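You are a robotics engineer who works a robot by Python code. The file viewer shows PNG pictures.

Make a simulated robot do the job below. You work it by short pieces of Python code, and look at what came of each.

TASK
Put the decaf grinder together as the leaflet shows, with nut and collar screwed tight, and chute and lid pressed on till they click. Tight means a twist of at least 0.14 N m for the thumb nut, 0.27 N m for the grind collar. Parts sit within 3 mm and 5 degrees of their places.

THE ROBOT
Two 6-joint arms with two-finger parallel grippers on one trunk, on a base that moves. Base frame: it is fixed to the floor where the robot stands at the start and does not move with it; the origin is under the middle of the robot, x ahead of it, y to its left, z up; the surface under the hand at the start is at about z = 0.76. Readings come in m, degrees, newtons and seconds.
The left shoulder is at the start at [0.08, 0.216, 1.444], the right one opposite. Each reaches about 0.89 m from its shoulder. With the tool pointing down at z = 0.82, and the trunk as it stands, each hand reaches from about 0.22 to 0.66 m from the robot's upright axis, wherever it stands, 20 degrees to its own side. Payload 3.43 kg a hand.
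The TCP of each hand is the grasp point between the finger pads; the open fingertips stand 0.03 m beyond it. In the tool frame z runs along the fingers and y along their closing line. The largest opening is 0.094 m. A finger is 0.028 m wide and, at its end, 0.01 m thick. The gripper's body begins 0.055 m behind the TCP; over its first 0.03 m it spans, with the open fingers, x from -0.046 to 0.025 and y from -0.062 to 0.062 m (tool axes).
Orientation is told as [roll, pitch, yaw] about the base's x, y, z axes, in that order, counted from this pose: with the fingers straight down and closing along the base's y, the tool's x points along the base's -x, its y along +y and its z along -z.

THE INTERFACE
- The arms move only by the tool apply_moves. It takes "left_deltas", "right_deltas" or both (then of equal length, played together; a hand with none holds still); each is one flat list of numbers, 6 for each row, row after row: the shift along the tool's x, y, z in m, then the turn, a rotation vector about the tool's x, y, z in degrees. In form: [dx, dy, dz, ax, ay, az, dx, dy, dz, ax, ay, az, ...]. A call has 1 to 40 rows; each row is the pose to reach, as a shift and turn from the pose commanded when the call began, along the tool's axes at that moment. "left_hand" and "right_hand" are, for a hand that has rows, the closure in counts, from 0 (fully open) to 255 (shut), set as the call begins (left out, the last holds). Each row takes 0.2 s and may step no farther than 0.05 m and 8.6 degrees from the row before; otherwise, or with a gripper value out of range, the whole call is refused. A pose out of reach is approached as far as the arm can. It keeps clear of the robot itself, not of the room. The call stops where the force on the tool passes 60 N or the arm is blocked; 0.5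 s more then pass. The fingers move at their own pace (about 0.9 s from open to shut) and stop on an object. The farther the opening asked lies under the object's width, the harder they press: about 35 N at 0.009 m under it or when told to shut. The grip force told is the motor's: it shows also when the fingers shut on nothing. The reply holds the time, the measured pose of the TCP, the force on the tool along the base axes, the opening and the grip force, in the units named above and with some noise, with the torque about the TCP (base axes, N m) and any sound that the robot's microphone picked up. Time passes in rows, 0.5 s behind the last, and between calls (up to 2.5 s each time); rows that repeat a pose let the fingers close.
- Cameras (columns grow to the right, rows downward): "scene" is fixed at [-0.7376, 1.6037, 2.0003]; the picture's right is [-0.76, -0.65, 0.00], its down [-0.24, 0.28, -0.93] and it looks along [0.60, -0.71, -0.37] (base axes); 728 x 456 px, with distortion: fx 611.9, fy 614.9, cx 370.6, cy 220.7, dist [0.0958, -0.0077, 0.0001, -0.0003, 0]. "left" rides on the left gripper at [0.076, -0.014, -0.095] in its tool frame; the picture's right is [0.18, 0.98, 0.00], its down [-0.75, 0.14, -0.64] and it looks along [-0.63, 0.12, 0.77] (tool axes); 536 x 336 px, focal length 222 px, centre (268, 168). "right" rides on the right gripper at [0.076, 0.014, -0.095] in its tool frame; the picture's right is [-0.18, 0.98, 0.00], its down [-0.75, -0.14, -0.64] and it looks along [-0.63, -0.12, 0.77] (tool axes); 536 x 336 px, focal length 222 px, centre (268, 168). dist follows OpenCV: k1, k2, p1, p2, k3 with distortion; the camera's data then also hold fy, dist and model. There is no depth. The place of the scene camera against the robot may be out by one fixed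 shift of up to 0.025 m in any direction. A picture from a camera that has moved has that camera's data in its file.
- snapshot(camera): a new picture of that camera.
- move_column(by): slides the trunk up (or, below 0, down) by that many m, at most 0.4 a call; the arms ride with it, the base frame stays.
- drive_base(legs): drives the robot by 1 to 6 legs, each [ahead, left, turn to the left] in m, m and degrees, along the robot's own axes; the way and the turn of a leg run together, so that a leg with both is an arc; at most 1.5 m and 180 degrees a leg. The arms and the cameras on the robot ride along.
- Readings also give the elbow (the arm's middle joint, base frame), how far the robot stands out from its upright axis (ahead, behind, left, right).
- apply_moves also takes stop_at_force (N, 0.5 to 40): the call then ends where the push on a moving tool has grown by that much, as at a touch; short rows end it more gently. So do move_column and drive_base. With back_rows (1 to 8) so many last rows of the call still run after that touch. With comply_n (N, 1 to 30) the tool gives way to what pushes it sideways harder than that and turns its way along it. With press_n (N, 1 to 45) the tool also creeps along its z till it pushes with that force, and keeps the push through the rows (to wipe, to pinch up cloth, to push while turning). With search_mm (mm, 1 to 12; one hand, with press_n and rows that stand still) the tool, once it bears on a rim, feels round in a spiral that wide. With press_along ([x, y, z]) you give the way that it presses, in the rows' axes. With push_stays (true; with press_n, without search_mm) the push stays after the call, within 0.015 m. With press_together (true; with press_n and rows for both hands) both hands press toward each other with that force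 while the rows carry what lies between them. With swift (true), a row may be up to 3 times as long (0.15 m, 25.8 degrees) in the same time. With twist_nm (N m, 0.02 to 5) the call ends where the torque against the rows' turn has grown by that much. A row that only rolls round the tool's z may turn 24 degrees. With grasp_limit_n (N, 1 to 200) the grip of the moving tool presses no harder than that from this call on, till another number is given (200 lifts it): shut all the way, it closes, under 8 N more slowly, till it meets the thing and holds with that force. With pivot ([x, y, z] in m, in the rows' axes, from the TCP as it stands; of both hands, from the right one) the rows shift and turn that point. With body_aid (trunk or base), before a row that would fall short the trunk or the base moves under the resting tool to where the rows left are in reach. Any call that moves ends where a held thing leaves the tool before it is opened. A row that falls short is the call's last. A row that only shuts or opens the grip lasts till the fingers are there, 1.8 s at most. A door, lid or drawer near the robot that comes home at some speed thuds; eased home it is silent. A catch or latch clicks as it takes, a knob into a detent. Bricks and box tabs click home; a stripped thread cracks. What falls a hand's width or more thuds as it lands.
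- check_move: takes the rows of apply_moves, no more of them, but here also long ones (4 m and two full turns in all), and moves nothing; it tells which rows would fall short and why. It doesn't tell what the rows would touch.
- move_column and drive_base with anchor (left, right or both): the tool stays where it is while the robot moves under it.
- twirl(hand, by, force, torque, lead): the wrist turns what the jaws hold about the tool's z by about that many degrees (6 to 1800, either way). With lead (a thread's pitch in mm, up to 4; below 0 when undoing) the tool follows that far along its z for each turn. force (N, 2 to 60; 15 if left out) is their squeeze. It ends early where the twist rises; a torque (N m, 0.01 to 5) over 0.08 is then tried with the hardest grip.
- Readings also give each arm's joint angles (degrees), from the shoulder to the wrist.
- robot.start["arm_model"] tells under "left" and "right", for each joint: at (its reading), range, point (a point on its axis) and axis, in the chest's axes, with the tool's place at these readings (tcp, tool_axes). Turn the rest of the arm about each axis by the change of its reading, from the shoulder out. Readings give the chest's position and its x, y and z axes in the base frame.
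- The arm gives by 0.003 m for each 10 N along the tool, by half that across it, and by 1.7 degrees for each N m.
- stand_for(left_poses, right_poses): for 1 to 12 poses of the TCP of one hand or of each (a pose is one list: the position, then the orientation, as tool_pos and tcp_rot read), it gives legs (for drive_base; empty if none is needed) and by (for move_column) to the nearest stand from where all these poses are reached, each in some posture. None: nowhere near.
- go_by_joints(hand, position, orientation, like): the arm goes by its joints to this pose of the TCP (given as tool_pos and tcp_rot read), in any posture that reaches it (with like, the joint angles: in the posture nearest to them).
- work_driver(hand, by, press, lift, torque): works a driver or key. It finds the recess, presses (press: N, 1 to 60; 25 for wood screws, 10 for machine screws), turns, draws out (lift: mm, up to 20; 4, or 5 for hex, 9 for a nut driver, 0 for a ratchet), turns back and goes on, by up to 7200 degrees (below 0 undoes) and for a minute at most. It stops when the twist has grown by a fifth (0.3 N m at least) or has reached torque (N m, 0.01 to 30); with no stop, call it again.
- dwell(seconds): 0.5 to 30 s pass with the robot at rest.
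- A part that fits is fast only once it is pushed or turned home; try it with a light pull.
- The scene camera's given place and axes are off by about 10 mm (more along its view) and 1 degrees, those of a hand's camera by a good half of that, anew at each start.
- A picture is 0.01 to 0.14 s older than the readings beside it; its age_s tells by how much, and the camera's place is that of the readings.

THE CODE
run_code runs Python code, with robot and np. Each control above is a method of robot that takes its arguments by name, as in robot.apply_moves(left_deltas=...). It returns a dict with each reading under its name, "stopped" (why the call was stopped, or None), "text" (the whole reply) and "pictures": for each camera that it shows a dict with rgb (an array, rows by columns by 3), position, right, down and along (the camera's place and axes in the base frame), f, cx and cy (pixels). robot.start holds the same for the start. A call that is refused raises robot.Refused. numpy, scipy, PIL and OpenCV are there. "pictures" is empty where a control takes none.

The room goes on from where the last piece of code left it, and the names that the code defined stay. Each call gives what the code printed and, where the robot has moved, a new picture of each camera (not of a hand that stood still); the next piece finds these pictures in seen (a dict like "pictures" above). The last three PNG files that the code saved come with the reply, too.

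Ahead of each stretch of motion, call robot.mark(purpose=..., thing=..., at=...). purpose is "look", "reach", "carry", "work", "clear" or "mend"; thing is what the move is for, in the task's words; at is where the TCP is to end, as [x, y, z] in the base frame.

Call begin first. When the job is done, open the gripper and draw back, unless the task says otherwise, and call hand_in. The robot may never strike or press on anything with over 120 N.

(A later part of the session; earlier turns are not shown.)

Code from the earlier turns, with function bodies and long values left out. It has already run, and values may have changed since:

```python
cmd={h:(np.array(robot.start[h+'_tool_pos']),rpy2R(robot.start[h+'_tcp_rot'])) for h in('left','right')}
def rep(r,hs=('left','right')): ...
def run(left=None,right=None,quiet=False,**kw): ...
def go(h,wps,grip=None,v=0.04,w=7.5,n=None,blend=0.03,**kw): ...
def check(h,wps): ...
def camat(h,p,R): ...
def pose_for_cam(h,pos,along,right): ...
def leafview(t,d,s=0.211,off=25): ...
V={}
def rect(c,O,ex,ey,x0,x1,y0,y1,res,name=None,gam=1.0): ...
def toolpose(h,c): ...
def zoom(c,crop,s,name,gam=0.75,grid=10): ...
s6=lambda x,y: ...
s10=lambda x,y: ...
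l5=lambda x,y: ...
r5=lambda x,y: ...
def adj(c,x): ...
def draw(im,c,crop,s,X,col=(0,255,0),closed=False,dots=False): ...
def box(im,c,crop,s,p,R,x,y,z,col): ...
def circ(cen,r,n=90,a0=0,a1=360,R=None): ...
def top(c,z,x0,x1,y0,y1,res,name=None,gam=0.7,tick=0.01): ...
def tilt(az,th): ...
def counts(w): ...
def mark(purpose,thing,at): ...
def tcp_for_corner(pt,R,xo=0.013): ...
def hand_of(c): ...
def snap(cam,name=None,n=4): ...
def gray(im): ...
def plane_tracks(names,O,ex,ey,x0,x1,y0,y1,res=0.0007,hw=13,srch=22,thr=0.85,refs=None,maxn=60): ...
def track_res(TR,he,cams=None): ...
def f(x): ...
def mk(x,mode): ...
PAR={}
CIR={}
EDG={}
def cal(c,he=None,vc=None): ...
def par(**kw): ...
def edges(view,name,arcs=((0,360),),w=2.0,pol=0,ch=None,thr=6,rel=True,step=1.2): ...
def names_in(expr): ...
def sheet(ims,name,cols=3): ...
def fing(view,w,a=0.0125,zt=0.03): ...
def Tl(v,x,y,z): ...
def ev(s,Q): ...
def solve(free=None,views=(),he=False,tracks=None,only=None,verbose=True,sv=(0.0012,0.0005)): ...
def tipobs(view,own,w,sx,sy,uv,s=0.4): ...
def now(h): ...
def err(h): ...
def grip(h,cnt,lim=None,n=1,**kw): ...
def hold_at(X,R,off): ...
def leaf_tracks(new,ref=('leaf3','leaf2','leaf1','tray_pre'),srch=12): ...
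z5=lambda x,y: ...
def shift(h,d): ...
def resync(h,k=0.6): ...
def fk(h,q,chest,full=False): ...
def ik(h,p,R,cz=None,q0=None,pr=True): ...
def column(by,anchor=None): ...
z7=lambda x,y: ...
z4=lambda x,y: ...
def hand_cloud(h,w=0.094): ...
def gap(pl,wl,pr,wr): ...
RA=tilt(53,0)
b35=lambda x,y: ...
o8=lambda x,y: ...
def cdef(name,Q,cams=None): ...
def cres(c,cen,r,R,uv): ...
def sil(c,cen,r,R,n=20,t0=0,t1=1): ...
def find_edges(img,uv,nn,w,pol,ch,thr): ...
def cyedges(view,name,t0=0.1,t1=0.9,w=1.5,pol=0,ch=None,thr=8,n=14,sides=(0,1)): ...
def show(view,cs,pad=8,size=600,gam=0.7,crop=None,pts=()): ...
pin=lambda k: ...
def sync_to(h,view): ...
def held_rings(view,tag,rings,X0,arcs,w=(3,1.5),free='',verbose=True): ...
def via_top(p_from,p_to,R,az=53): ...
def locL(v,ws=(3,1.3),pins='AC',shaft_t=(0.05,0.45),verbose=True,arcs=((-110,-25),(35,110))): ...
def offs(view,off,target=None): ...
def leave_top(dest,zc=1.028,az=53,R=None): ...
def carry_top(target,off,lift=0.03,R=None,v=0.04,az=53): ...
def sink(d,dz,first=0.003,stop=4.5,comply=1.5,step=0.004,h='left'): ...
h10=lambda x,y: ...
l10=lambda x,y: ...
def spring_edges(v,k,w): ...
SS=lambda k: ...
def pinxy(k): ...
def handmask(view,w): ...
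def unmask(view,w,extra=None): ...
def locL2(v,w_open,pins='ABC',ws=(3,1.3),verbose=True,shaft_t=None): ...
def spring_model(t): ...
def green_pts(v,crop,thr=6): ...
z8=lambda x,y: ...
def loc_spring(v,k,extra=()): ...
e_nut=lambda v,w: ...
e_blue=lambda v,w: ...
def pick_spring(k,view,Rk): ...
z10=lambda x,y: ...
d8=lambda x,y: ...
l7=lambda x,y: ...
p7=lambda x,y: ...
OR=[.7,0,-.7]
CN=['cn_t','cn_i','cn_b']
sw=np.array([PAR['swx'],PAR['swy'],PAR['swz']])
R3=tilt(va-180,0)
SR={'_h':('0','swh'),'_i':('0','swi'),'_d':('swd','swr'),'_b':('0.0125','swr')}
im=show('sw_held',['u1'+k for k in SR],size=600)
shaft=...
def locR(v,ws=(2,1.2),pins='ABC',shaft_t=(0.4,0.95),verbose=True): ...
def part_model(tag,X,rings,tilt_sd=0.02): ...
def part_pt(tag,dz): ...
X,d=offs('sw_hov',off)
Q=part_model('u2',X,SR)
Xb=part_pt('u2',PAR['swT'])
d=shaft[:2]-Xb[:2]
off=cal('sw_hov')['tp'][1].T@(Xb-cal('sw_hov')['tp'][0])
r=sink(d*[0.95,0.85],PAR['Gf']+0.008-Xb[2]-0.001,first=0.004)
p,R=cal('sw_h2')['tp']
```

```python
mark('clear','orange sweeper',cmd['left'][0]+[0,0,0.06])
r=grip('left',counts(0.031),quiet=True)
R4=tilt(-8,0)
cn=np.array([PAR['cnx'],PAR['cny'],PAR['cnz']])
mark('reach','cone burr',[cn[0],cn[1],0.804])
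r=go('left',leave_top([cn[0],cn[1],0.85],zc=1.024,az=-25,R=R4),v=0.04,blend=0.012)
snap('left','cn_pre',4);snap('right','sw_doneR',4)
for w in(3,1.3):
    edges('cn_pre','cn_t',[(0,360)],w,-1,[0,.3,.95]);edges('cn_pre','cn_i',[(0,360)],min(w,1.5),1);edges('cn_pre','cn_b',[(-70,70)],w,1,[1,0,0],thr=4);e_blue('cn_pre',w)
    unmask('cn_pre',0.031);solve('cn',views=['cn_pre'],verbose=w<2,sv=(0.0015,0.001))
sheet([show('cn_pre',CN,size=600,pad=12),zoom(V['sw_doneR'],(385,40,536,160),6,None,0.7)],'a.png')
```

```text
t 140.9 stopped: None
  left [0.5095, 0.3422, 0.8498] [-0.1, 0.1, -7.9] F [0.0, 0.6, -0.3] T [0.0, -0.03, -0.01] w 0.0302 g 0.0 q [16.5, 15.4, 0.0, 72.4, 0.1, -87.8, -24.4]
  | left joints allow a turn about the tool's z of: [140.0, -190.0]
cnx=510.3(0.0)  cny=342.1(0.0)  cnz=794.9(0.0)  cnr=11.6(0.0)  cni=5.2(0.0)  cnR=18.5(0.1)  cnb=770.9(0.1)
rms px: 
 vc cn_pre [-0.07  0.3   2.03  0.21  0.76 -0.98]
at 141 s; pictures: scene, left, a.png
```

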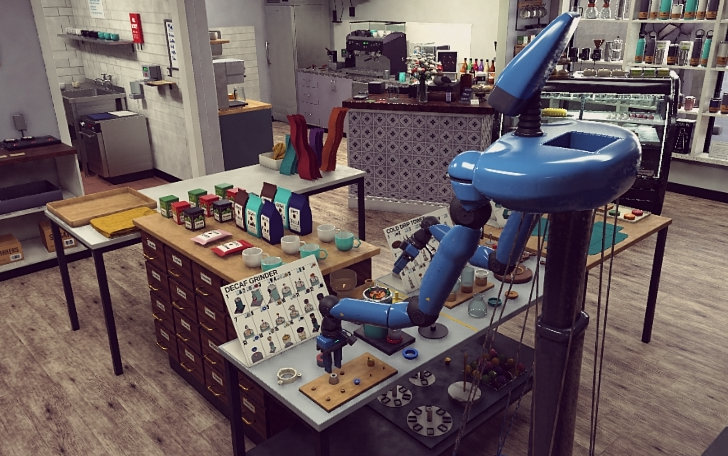

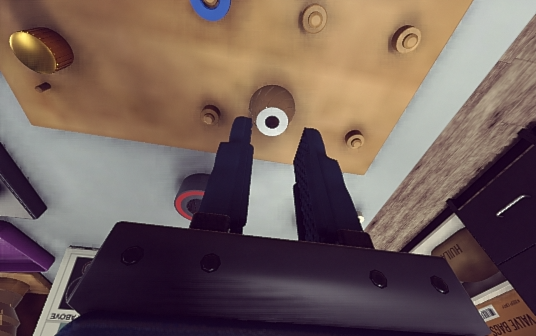

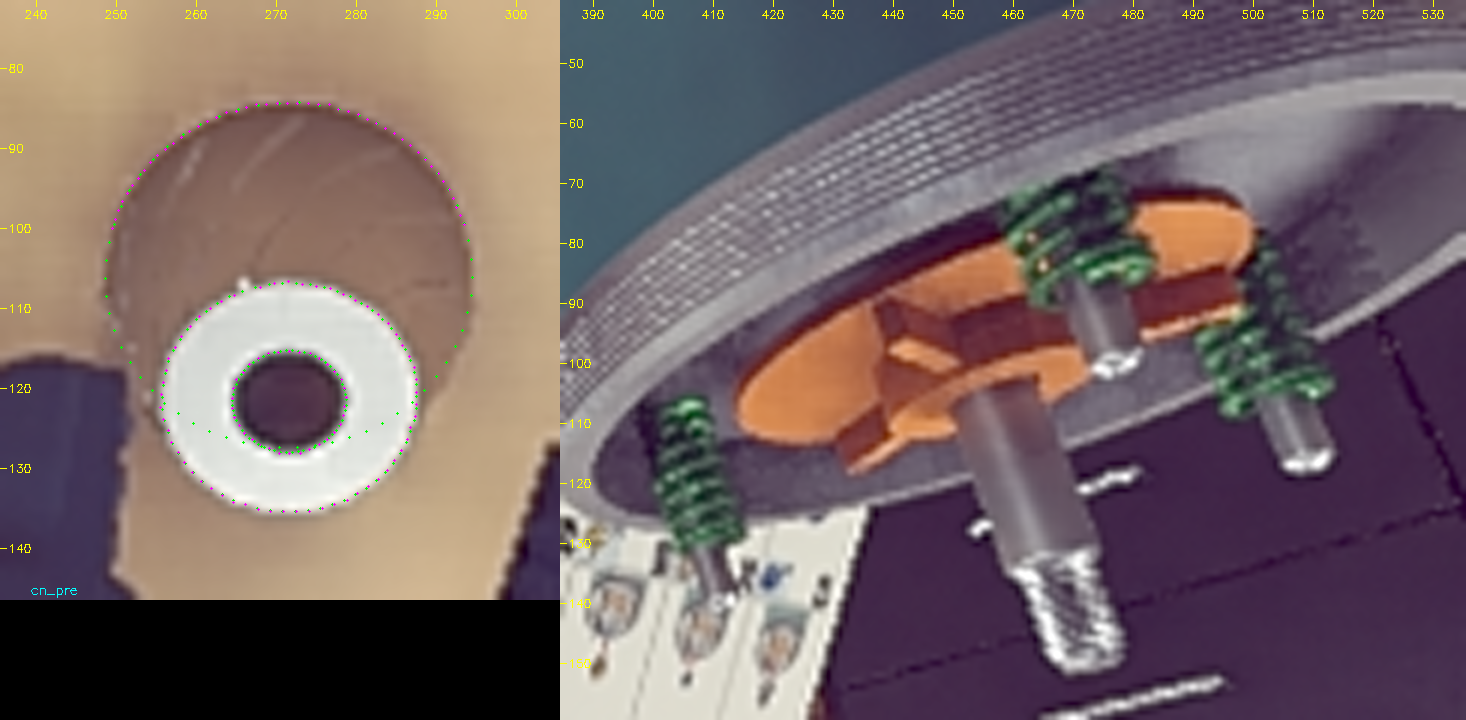

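```python
sync_to('left','cn_pre')
g=np.array([cn[0],cn[1],0.8052])
r=go('left',[(g,R4)],v=0.009,grip=counts(0.046),quiet=True)
r=grip('left',255,22)
snap('left','cn_held',4)
CR={'_t':('0','cnr'),'_i':('0','cni'),'_b':('0.0238','cnR')}
off=held_rings('cn_held','v1',CR,cn,{'_t':([(0,360)],-1,[0,.3,.95]),'_i':([(0,360)],1),'_b':([(-45,45)],1,[1,0,0],3)},w=(3,1.2));print(off*1e3)
sheet([show('cn_held',['v1'+k for k in CR],size=600,pad=15)],'a.png')
```

```text
t 144.0 stopped: None
  left [0.5096, 0.3416, 0.8061] [-0.1, 0.2, -8.0] F [0.5, -0.1, -0.4] T [0.0, -0.01, -0.01] w 0.0334 g 21.0 q [16.3, 17.4, 0.0, 61.4, 0.1, -78.9, -24.3]
  | left joints allow a turn about the tool's z of: [140.0, -190.0]
v1x=508.1(0.1)  v1y=342.0(0.0)  v1z=797.5(0.2)
rms px: 
[0.5063 0.131  9.6138]
at 144 s; pictures: scene, left, a.png
```

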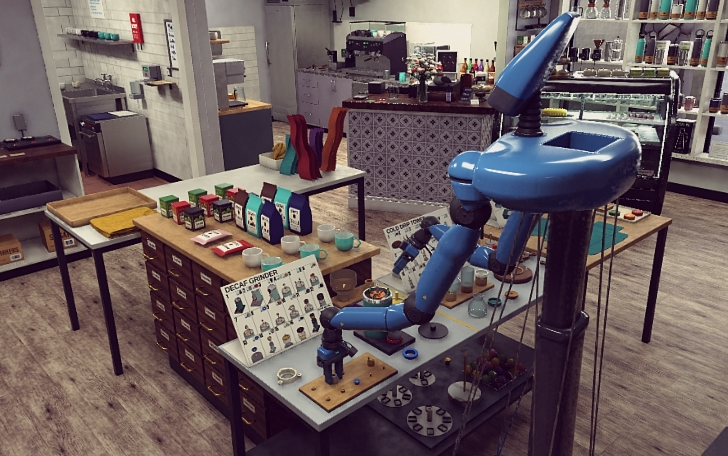

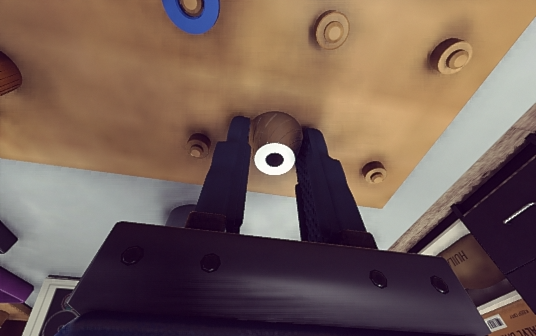

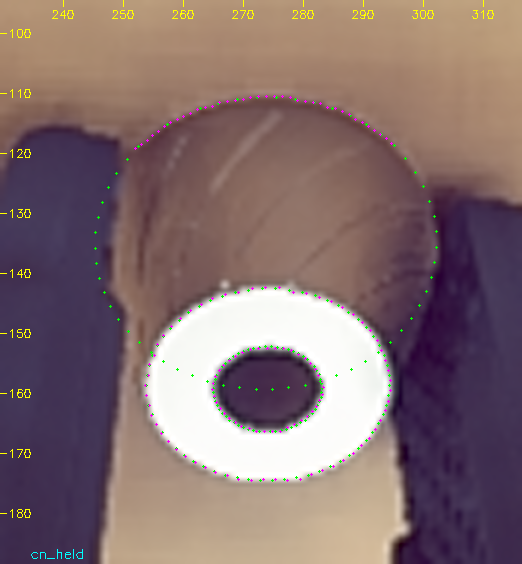

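```python
mark('carry','cone burr',[shaft[0],shaft[1],0.979])
resync('left',0.6);p0,Rc=cmd['left']
r=go('left',[(p0+[0,-0.001,0.018],Rc)],v=0.012)
snap('left','cn_up',3)
p,R=cal('cn_up')['tp']
off2=held_rings('cn_up','v2',CR,p+R@off,{'_t':([(0,360)],-1,[0,.3,.95]),'_i':([(0,360)],1),'_b':([(-45,45)],1,[1,0,0],3)},w=(3,1.2));print(off2*1e3)
if np.linalg.norm(off2-off)<0.001 and r['left_grip_width']>0.032:
    off=off2
    r=carry_top(shaft+[0,0,0.0238+0.005],off,lift=0.02,R=R4,az=-8,v=0.035)
    snap('left','cn_hov',4);snap('right','cn_hovR',4)
    locL2('cn_hov',0.0334,pins='');locR('cn_hovR',shaft_t=(0.55,0.95))
    X,d=offs('cn_hov',off)
    Q=part_model('v3',X,CR)
    sheet([show('cn_hov',Q+['rim_o','rim_i'],size=800),show('cn_hovR',Q+['cy_sh','sh_t'],size=800)],'a.png')
else: sheet([show('cn_up',['v2'+k for k in CR],size=600,pad=15)],'a.png')
```

```text
t 145.2 stopped: None
  left [0.5107, 0.34, 0.8246] [-0.1, 0.2, -8.0] F [0.0, -0.4, -1.4] T [0.01, 0.0, -0.05] w 0.0334 g 20.6 q [16.2, 16.3, 0.0, 66.4, 0.1, -82.8, -24.2]
  | left joints allow a turn about the tool's z of: [140.0, -190.0]
v2x=508.3(0.2)  v2y=340.3(0.0)  v2z=817.0(0.3)
rms px: cn_up/v2_b:0.79
[ 1.6948 -0.1733  8.1578]
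at 145 s; pictures: scene, left, a.png
```

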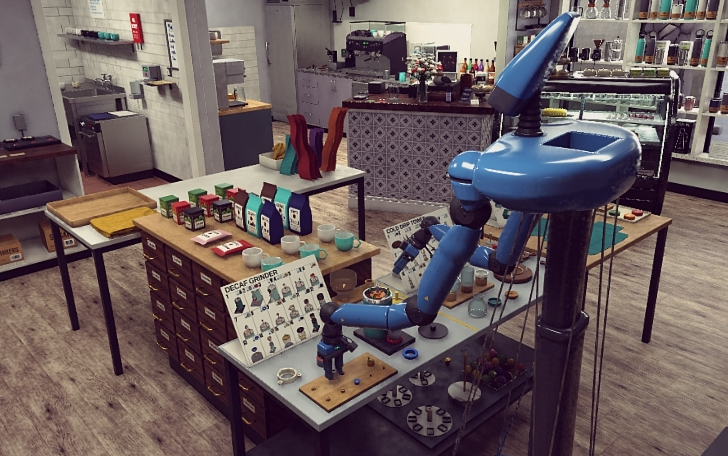

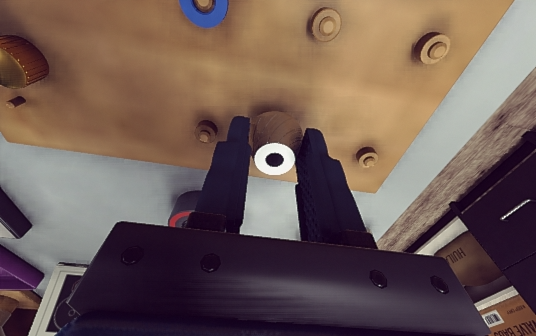

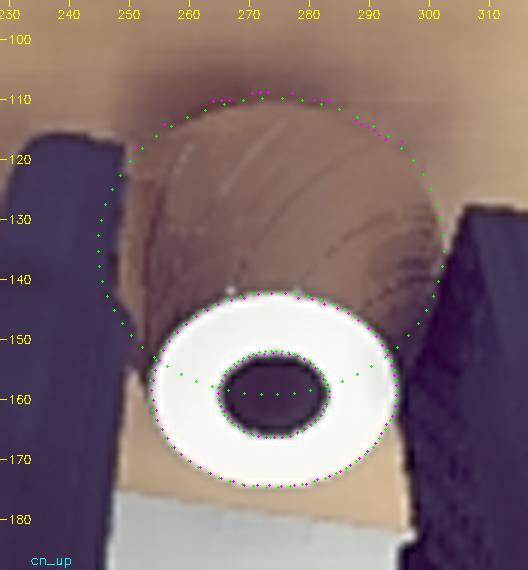

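```python
r=carry_top(shaft+[0,0,0.0238+0.005],off,lift=0.02,R=R4,az=-8,v=0.035)
snap('left','cn_hov',4);snap('right','cn_hovR',4)
locL2('cn_hov',0.0334,pins='');locR('cn_hovR',shaft_t=(0.55,0.95))
X,d=offs('cn_hov',off)
Q=part_model('v3',X,CR)
sheet([show('cn_hov',Q+['rim_o','rim_i'],size=800),show('cn_hovR',Q+['cy_sh','sh_t'],size=800)],'a.png')
```

```text
t 148.5 stopped: None
  left [0.5911, 0.0037, 1.0263] [0.1, 0.1, -7.9] F [0.9, 0.2, -0.7] T [0.0, 0.01, -0.03] w 0.0332 g 20.5 q [-22.5, 35.3, 0.0, 72.5, -0.1, -107.8, 14.6]
  | left joints allow a turn about the tool's z of: [180.0, -150.0]

rms px: 
 vc cn_hov [ 0.53 -0.29  0.    0.28 -0.21  0.18]

rms px: 
 vc cn_hovR [ 0.1  -0.16  0.11  0.08 -0.02 -0.21]
  part at [ 591.8    5.5 1016.9] shift [-0.74  0.51]
at 148 s; pictures: scene, left, a.png
```

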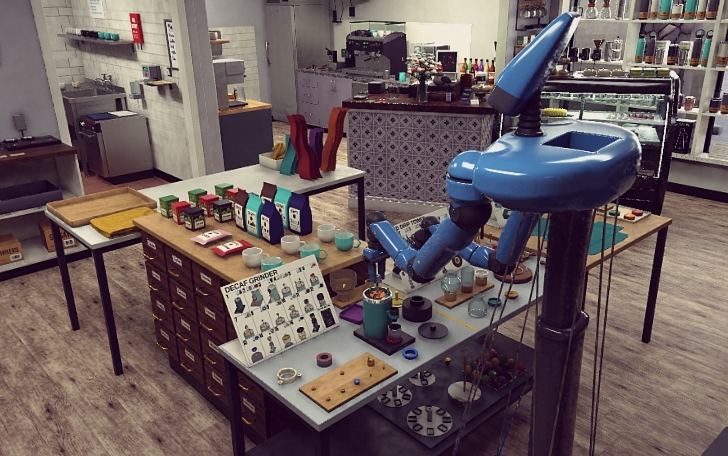

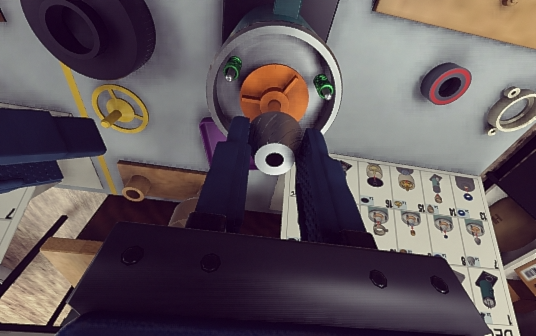

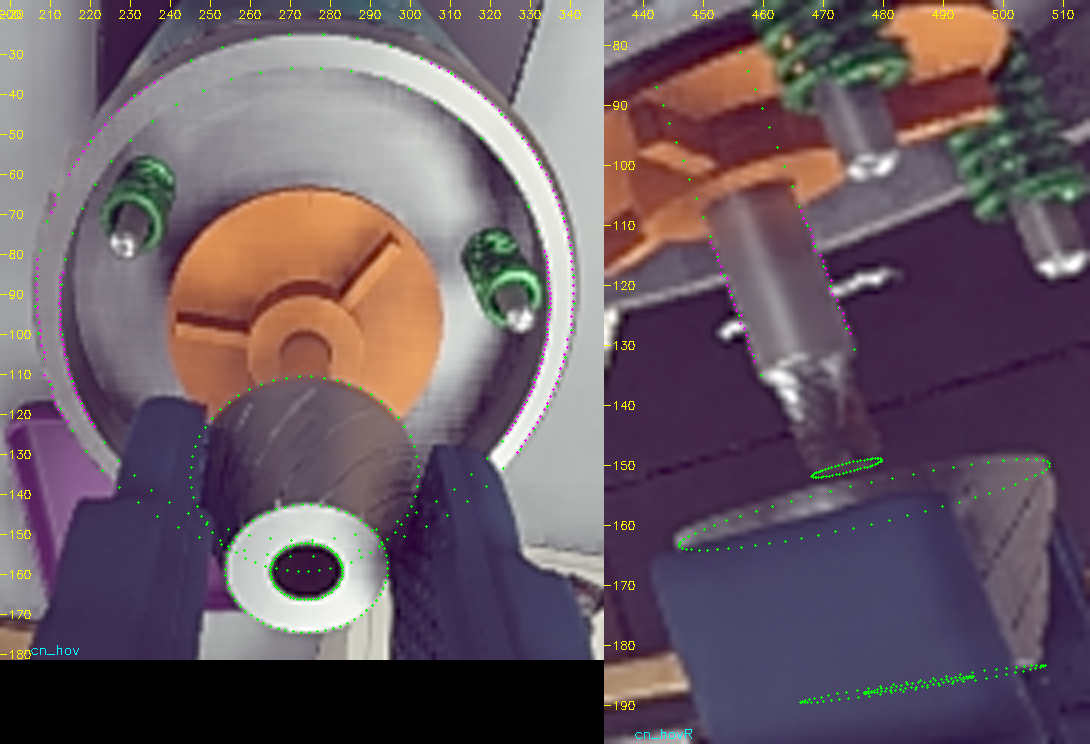

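```python
r=sink(np.array([-0.0003,0.0004]),0.946-(X[2]-0.0238)-0.001,first=0.004)
snap('left','cn_h2',4);snap('right','cn_h2R',4)
p,R=cal('cn_h2')['tp'];print(p+R@off-[0,0,0.0238])
sheet([zoom(V['cn_h2'],(170,20,380,220),4,None,0.7),zoom(V['cn_h2R'],(400,40,536,170),6,None,0.7)],'a.png')
```

```text
t 150.6 stopped: stopped in row 9 (left hand): the force on the tool changed by as much as was asked; the commanded pose now lies on the row's line, as far along as the tool got
  left [0.5908, 0.0052, 1.0052] [0.1, 0.1, -7.9] F [-0.9, 0.4, -1.8] T [0.02, 0.02, 0.02] w 0.033 g 20.0 q [-22.5, 34.5, 0.0, 70.0, -0.1, -104.6, 14.5]
  | left joints allow a turn about the tool's z of: [180.0, -150.0] | stopped in row 9 (left hand): the force on the tool changed by as much as was asked; the commanded pose now lies on the row's line, as far along as the tool got
[0.5912 0.0056 0.9716]
at 151 s; pictures: scene, left, a.png
```

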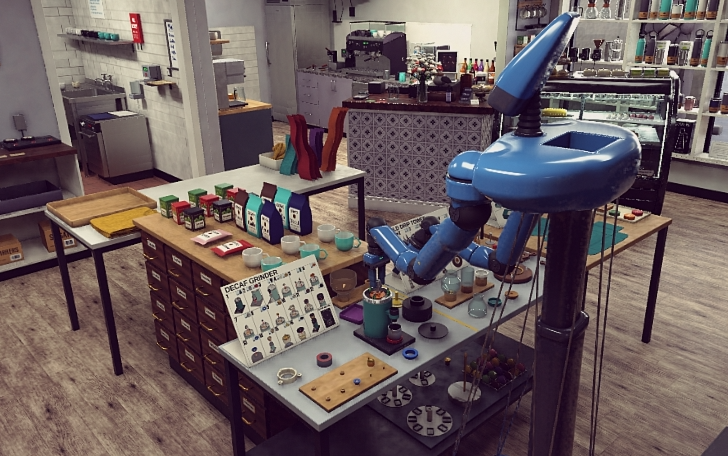

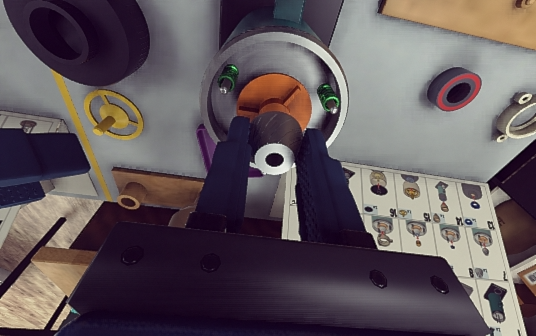

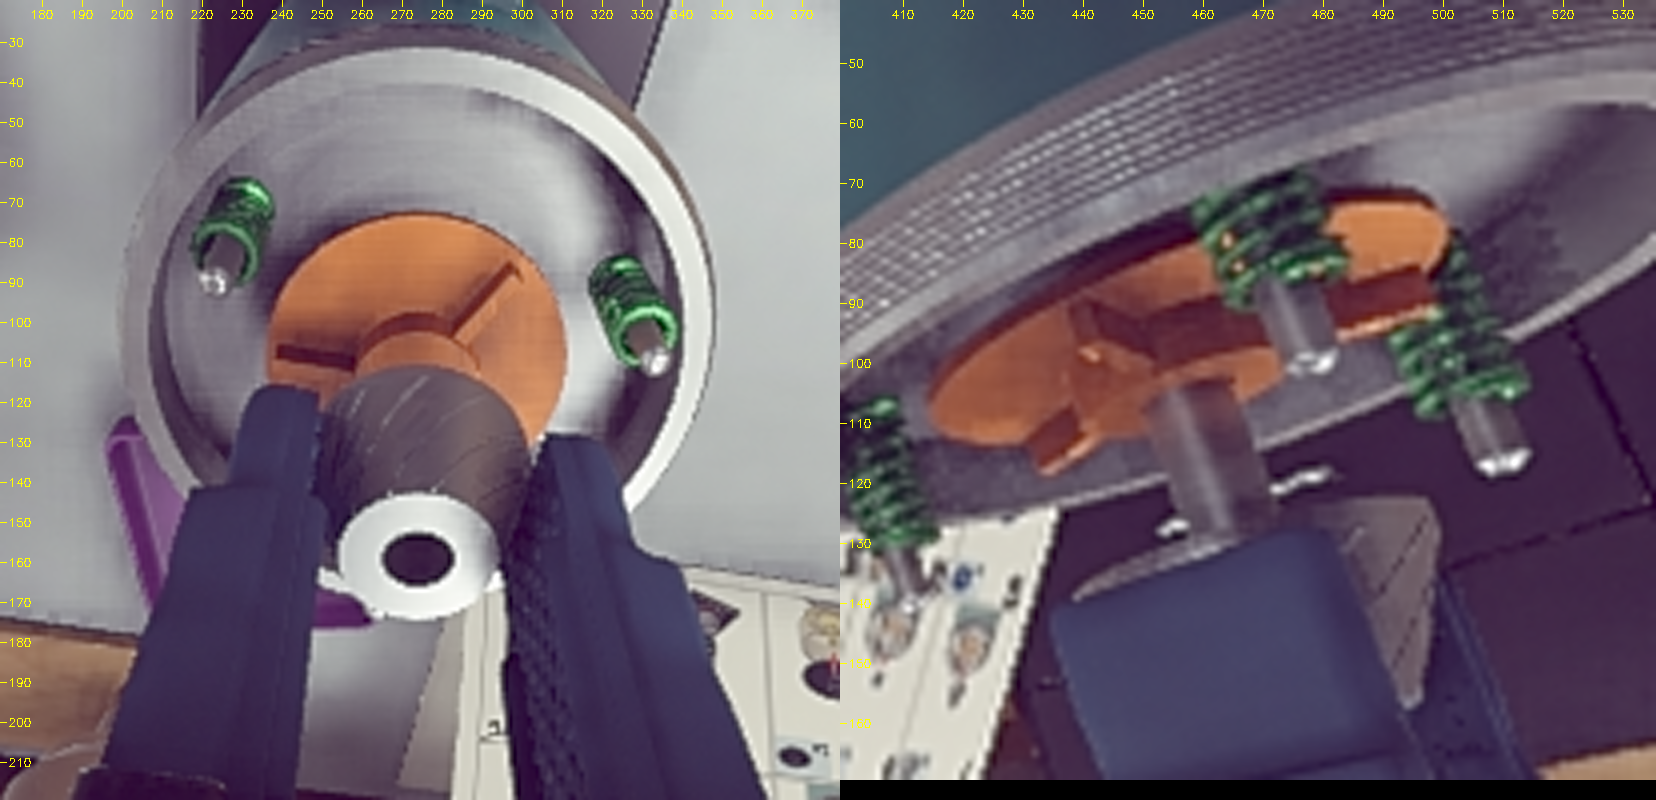

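```python
def fit_cone(vl,vr,tag):
    locL2(vl,0.033,pins='');locR(vr,shaft_t=(0.5,0.75))
    p,R=cal(vl)['tp'];Q=part_model(tag,p+R@off,CR)
    for w in(2,1.2):
        edges(vl,tag+'_t',[(-50,50),(140,220)],w,-1,[0,.3,.95]);edges(vl,tag+'_i',[(0,360)],w,1);edges(vl,tag+'_b',[(-45,45)],w,1,[1,0,0],3)
        edges(vr,tag+'_b',[(-88,-45),(45,95)],w,-1,thr=3)
        solve(tag,verbose=w<2)
    Xb=part_pt(tag,0.0238);d=shaft[:2]-Xb[:2];print(Xb,d*1e3)
    sheet([show(vl,Q,size=700),show(vr,Q+['cy_sh'],size=800)],'a.png');return Xb,d
Xb,d=fit_cone('cn_h2','cn_h2R','v4')
```

```text
rms px: 
 vc cn_h2 [ 0.69 -0.31 -0.   -0.01  0.09  0.83]

rms px: 
 vc cn_h2R [ 0.13 -0.07  0.12  0.05  0.39 -0.13]
v4x=592.0(0.1)  v4y=5.8(0.1)  v4z=995.3(0.1)  v4a=10.5(5.4)  v4b=16.7(3.1)
rms px: 
[0.5916 0.006  0.9715] [-0.498 -0.054]
at 151 s; pictures: a.png
```

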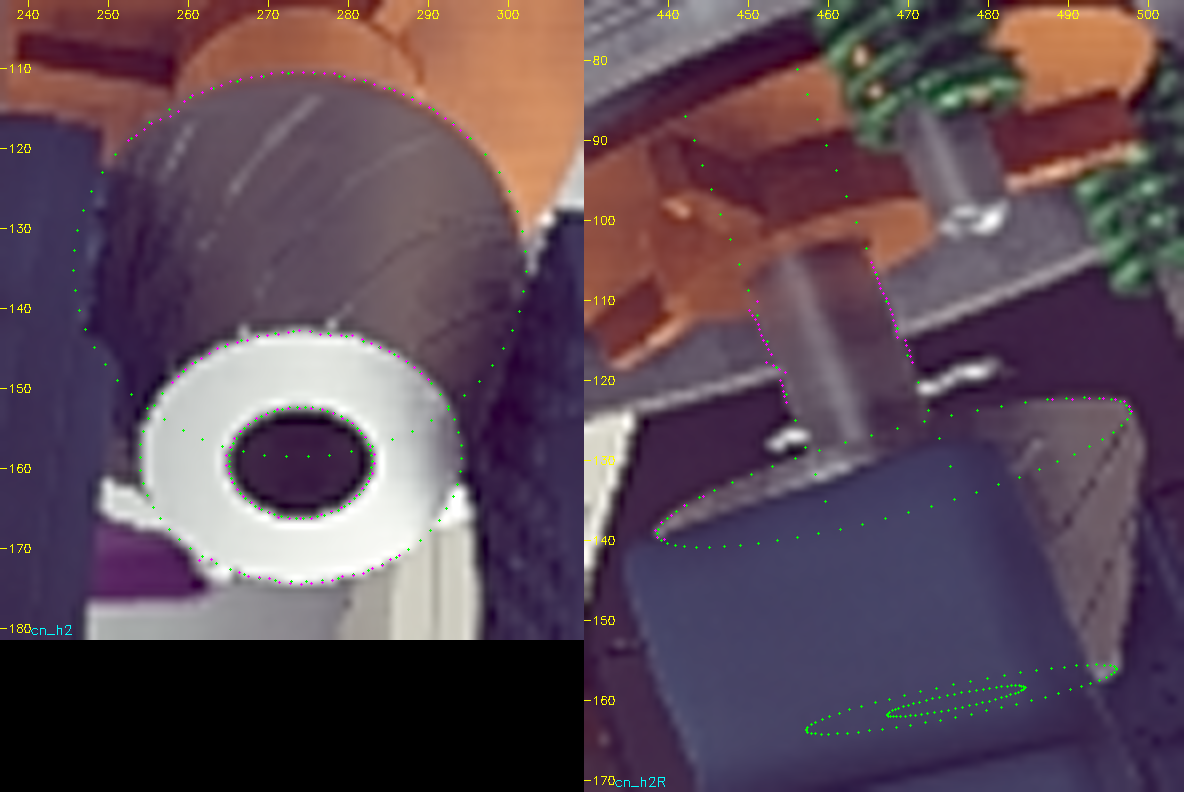

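```python
p0,Rc=cmd['left'];dz=0.946-Xb[2]-0.001
rows=[(p0+[d[0]*.7,d[1]*.7,0],Rc),(p0+[d[0]*1.1,d[1],-0.0007],Rc),(p0+[d[0]*1.1,d[1],-0.0018],Rc),(p0+[d[0],d[1],-0.0035],Rc)]+[(p0+[d[0],d[1],z],Rc) for z in np.linspace(-0.007,dz+0.002,6)]+[(p0+[d[0],d[1],dz],Rc)]
r=run(left=rows,stop_at_force=6,comply_n=1.5);cmd['left']=now('left')
snap('left','cn_h3',4);snap('right','cn_h3R',4)
p,R=cal('cn_h3')['tp'];print(p+R@off-[0,0,0.0238])
sheet([zoom(V['cn_h3'],(170,20,380,220),4,None,0.7),zoom(V['cn_h3R'],(400,40,536,170),6,None,0.7)],'a.png')
```

```text
t 153.0 stopped: None
  left [0.5901, 0.0039, 0.9795] [0.2, 0.0, -7.9] F [0.9, 2.3, 1.7] T [0.04, -0.02, 0.02] w 0.033 g 19.4 q [-22.5, 34.0, 0.0, 66.3, -0.2, -100.4, 14.6]
  | left joints allow a turn about the tool's z of: [180.0, -150.0]
[0.591  0.0062 0.9469]
at 153 s; pictures: scene, left, a.png
```

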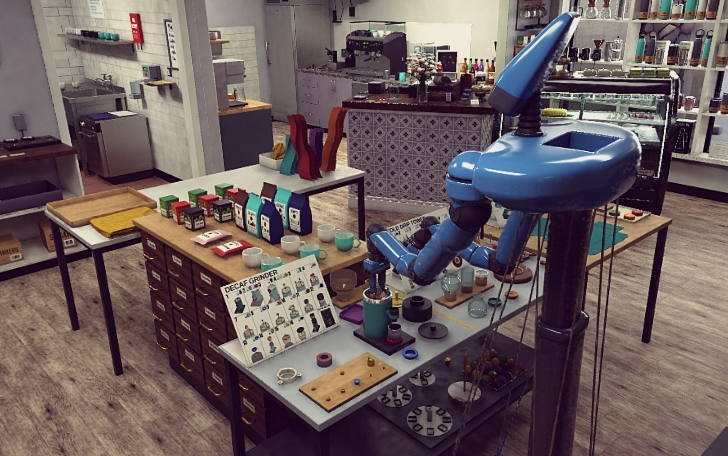

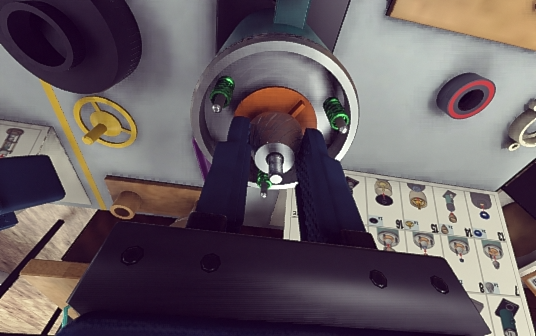

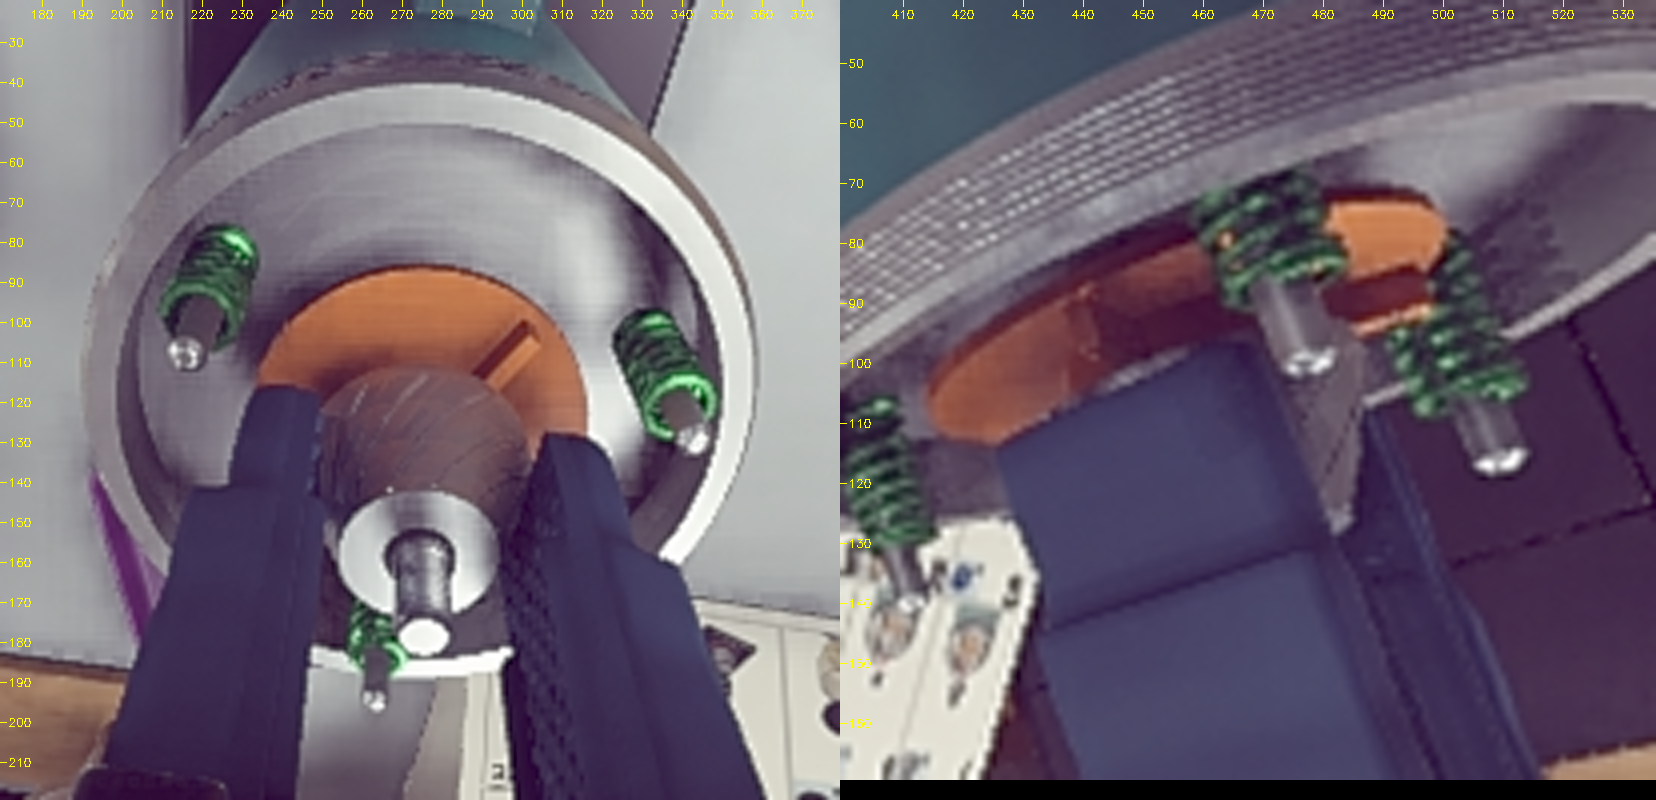

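```python
mark('clear','cone burr',cmd['left'][0]+[0,0,0.05])
r=grip('left',counts(0.043),quiet=True)
bl=np.array([PAR['blx'],PAR['bly'],PAR['blz']])
mark('reach','blue washer',[bl[0],bl[1],0.81])
r=go('left',leave_top([bl[0],bl[1],0.838],zc=1.024,az=15,R=RA),v=0.04,blend=0.012)
snap('left','bl_pre',4);snap('right','cn_doneR',4)
BLU=[-.7,0,.7]
for w in(3,1.3):
    edges('bl_pre','bl_o',[(70,290)],w,-1,BLU);edges('bl_pre','bl_i',[(0,360)],min(w,1.5),1,[0,.3,.9]);edges('bl_pre','bl_b',[(-50,50)],w,1,[1,0,0])
    unmask('bl_pre',0.043);solve('bl',views=['bl_pre'],verbose=w<2,sv=(0.0015,0.001))
sheet([show('bl_pre',['bl_o','bl_i','bl_b'],size=600,pad=12),zoom(V['cn_doneR'],(385,40,536,160),6,None,0.7)],'a.png')
```

```text
t 157.2 stopped: None
  left [0.4394, 0.3007, 0.836] [-0.1, -0.3, 52.9] F [0.1, 0.9, -0.8] T [-0.04, 0.05, -0.02] w 0.0428 g 0.1 q [13.4, 2.5, 0.0, 86.4, 0.0, -88.8, 39.6]
  | left joints allow a turn about the tool's z of: [210.0, -130.0]
blx=440.1(0.0)  bly=303.0(0.0)  blz=782.7(0.1)  blo=11.6(0.0)  bli=5.6(0.0)  blt=3.9(0.2)
rms px: bw_pre/bl_b:0.69 ww_pre/bl_i:0.52
 vc bl_pre [-0.72  0.39  0.   -0.59 -1.21  0.73]
at 157 s; pictures: scene, left, a.png
```

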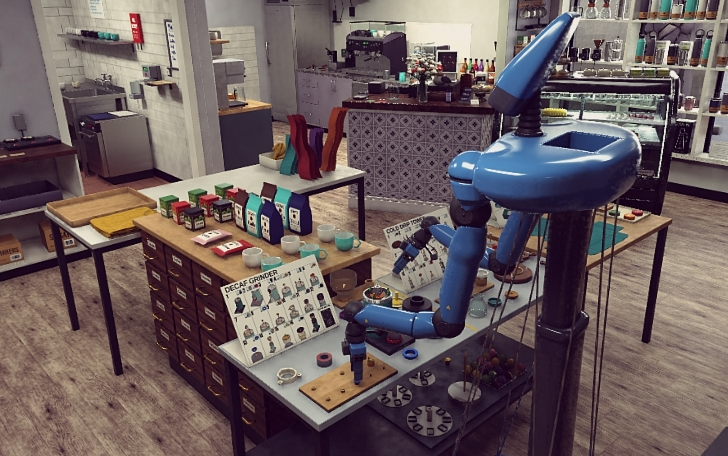

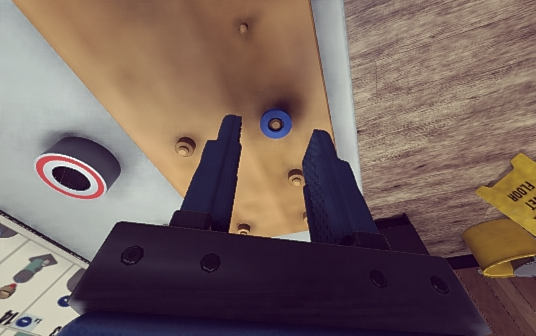

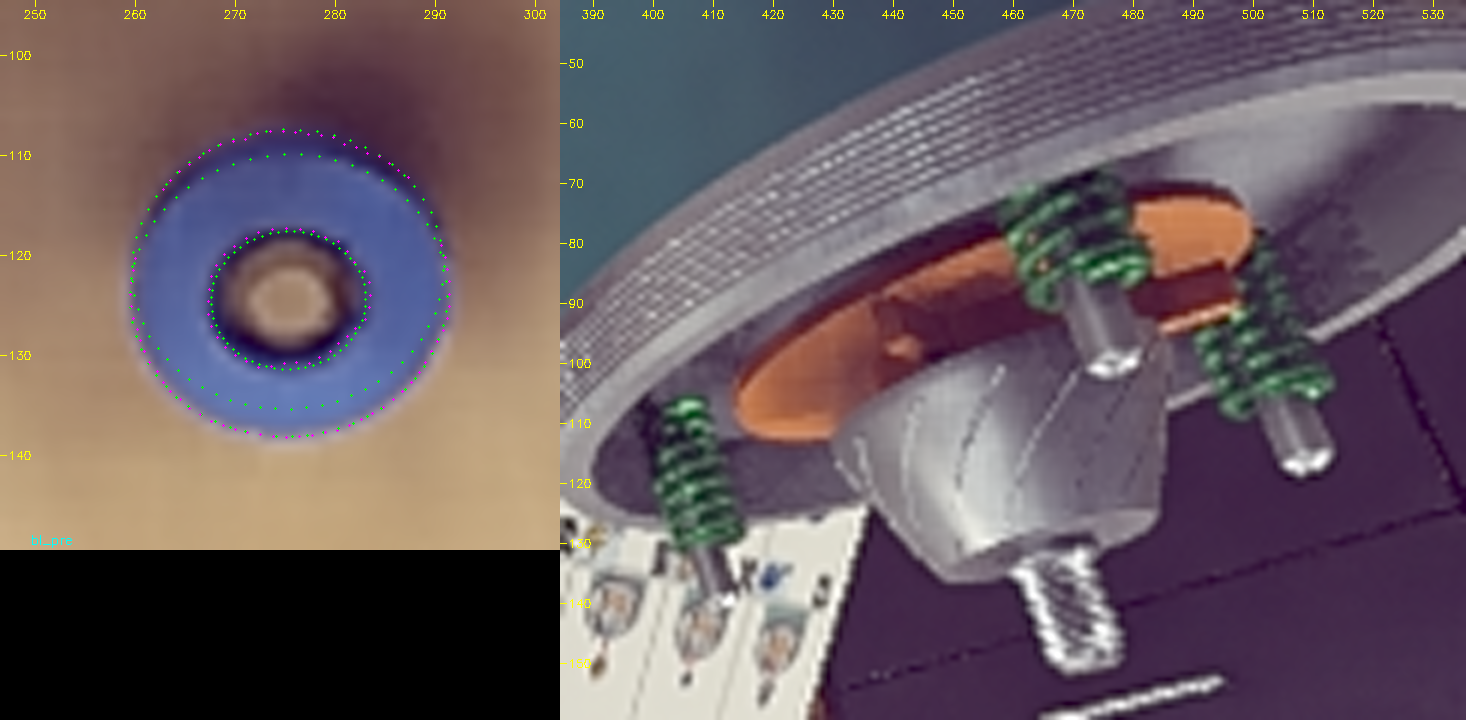

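```python
sync_to('left','bl_pre')
g=np.array([PAR['blx'],PAR['bly'],0.8090])
r=go('left',[(g,RA)],v=0.01,grip=counts(0.033),quiet=True)
snap('left','bl_at',4);p,R=cal('bl_at')['tp']
LR={'_o':('0','blo'),'_i':('0','bli'),'_b':('0.004','blo')}
la={'_o':([(70,290)],-1,BLU),'_i':([(0,360)],1,[0,.3,.9]),'_b':([(-50,50)],-1,BLU,3)}
off=held_rings('bl_at','x1',LR,bl,la,w=(3,1.2));print(off*1e3,p)
sheet([show('bl_at',['x1'+k for k in LR],size=600,pad=15)],'a.png')
```

```text
x1x=439.3(0.1)  x1y=304.0(0.2)  x1z=781.9(0.4)
rms px: bl_at/x1_i:0.61
[ 0.1553 -0.3527 26.2866] [0.4391 0.3043 0.8082]
at 159 s; pictures: scene, left, a.png
```

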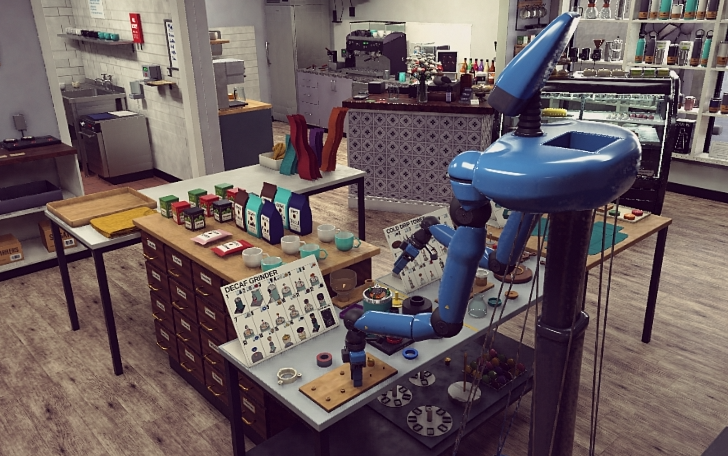

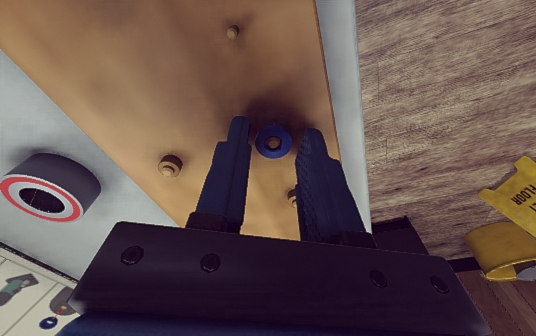

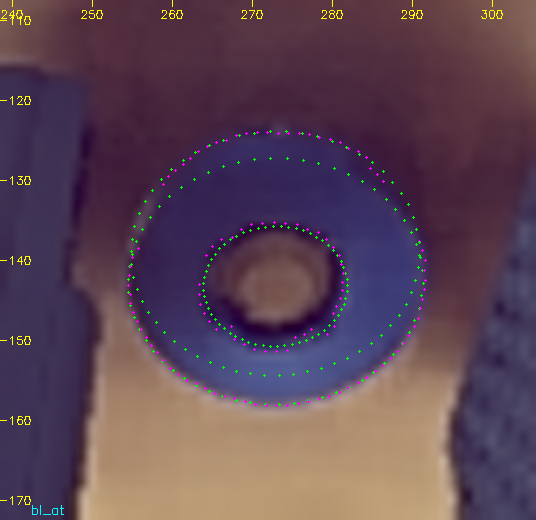

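```python
r=grip('left',255,15)
if 0.019<r['left_grip_width']<0.025:
    off[1]=0.0002
    mark('carry','blue washer',[shaft[0],shaft[1],1.0])
    r=carry_top(shaft+[0,0,0.004+0.005],off)
    snap('left','bl_hov',4);snap('right','bl_hovR',4)
    locL2('bl_hov',0.021,pins='');locR('bl_hovR',shaft_t=None)
    X,d=offs('bl_hov',off)
    Q=part_model('x2',X,LR)
    for w in(2,1.2):
        edges('bl_hov','x2_o',[(140,220)],w,-1,BLU);edges('bl_hov','x2_i',[(0,360)],w,-1,BLU);edges('bl_hov','x2_b',[(-50,50)],w,-1,BLU)
        edges('bl_hovR','x2_b',[(-30,80)],w,-1,[-.3,0,.95],thr=3);edges('bl_hovR','x2_o',[(140,200)],w,-1,[-.3,0,.95],thr=3)
        solve('x2',verbose=w<2)
    Xb=part_pt('x2',0.004);d=shaft[:2]-Xb[:2];print(Xb,d*1e3)
    sheet([show('bl_hov',Q+['sh_t'],size=700),show('bl_hovR',Q+['cy_th','sh_t'],size=700)],'a.png')
```

```text
t 159.7 stopped: None
  left [0.4376, 0.3038, 0.8085] [-0.1, -0.2, 52.9] F [-0.7, 0.2, -0.1] T [-0.03, -0.01, 0.0] w 0.0211 g 12.4 q [13.9, 3.2, 0.0, 80.5, 0.0, -83.6, 39.1]
  | left joints allow a turn about the tool's z of: [210.0, -130.0]
t 162.8 stopped: None
  left [0.592, 0.0071, 1.0206] [-0.1, -0.3, 52.9] F [0.7, 0.2, -0.4] T [-0.04, 0.03, -0.01] w 0.0211 g 12.4 q [-22.4, 34.9, 0.0, 72.4, -0.1, -107.3, 75.3]
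  | left joints allow a turn about the tool's z of: [240.0, -90.0]

rms px: 
 vc bl_hov [ 1.05 -0.4  -0.    0.92  1.16  1.76]

rms px: 
 vc bl_hovR [ 0.11 -0.16 -0.04 -0.06 -0.07 -0.05]
  part at [592.4   6.5 998. ] shift [-1.29 -0.51]
x2x=593.1(0.1)  x2y=8.0(0.1)  x2z=997.6(0.1)  x2a=-25.3(5.4)  x2b=9.0(9.5)
rms px: 
[0.593  0.0079 0.9936] [-1.9476 -1.941 ]
at 163 s; pictures: scene, left, a.png
```

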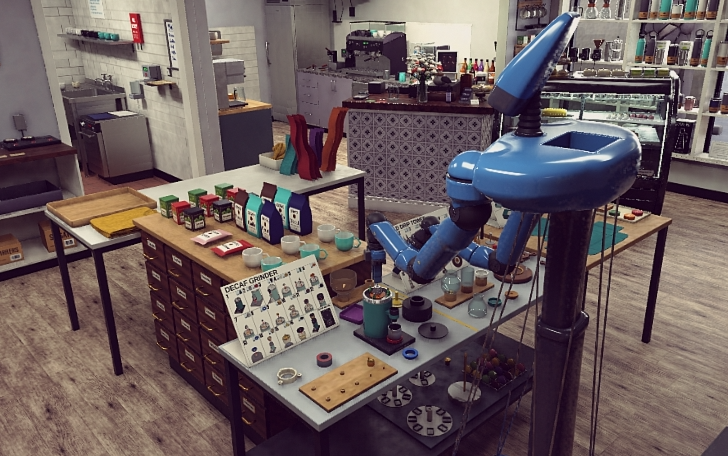

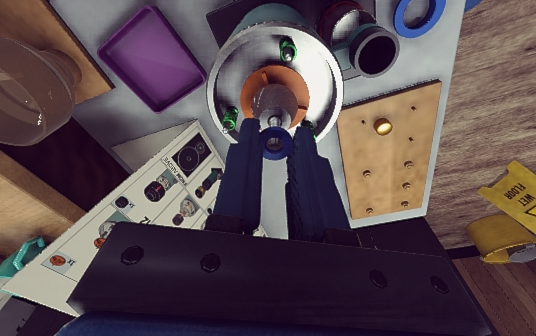

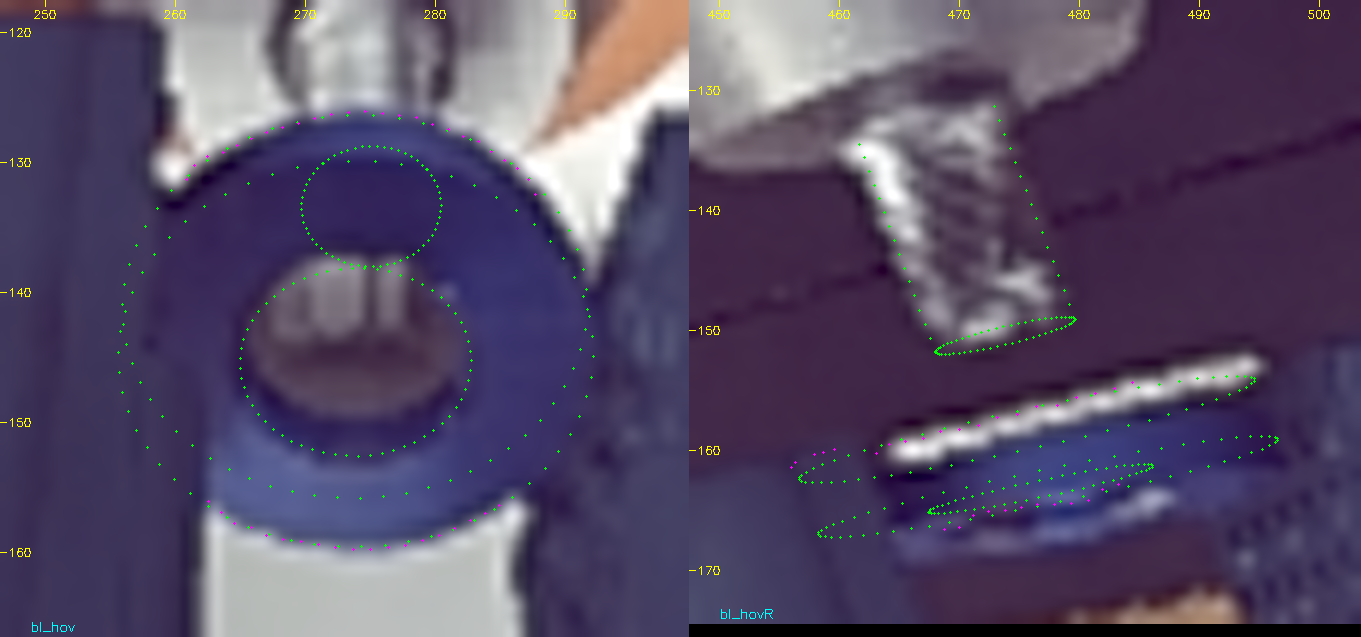

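```python
z12=lambda x,y:(447+(x-689)/12-.5,122+y/12-.5)
EDG.pop(('bl_hovR','x2_b'));EDG[('bl_hovR','x2_o')]=np.array([z12(*q) for q in[(930,559),(1000,553),(1080,542),(1160,522),(1230,500)]])
solve('x2')
Xb=part_pt('x2',0.004);d=shaft[:2]-Xb[:2];print(Xb,d*1e3)
sheet([show('bl_hov',Q+['sh_t'],size=600),show('bl_hovR',Q+['cy_th','sh_t'],size=700)],'a.png')
```

```text
x2x=592.4(0.1)  x2y=6.5(0.1)  x2z=1000.3(0.1)  x2a=-63.8(6.7)  x2b=30.3(9.3)
rms px: 
[0.5923 0.0063 0.9963] [-1.1971 -0.2918]
at 163 s; pictures: a.png
```

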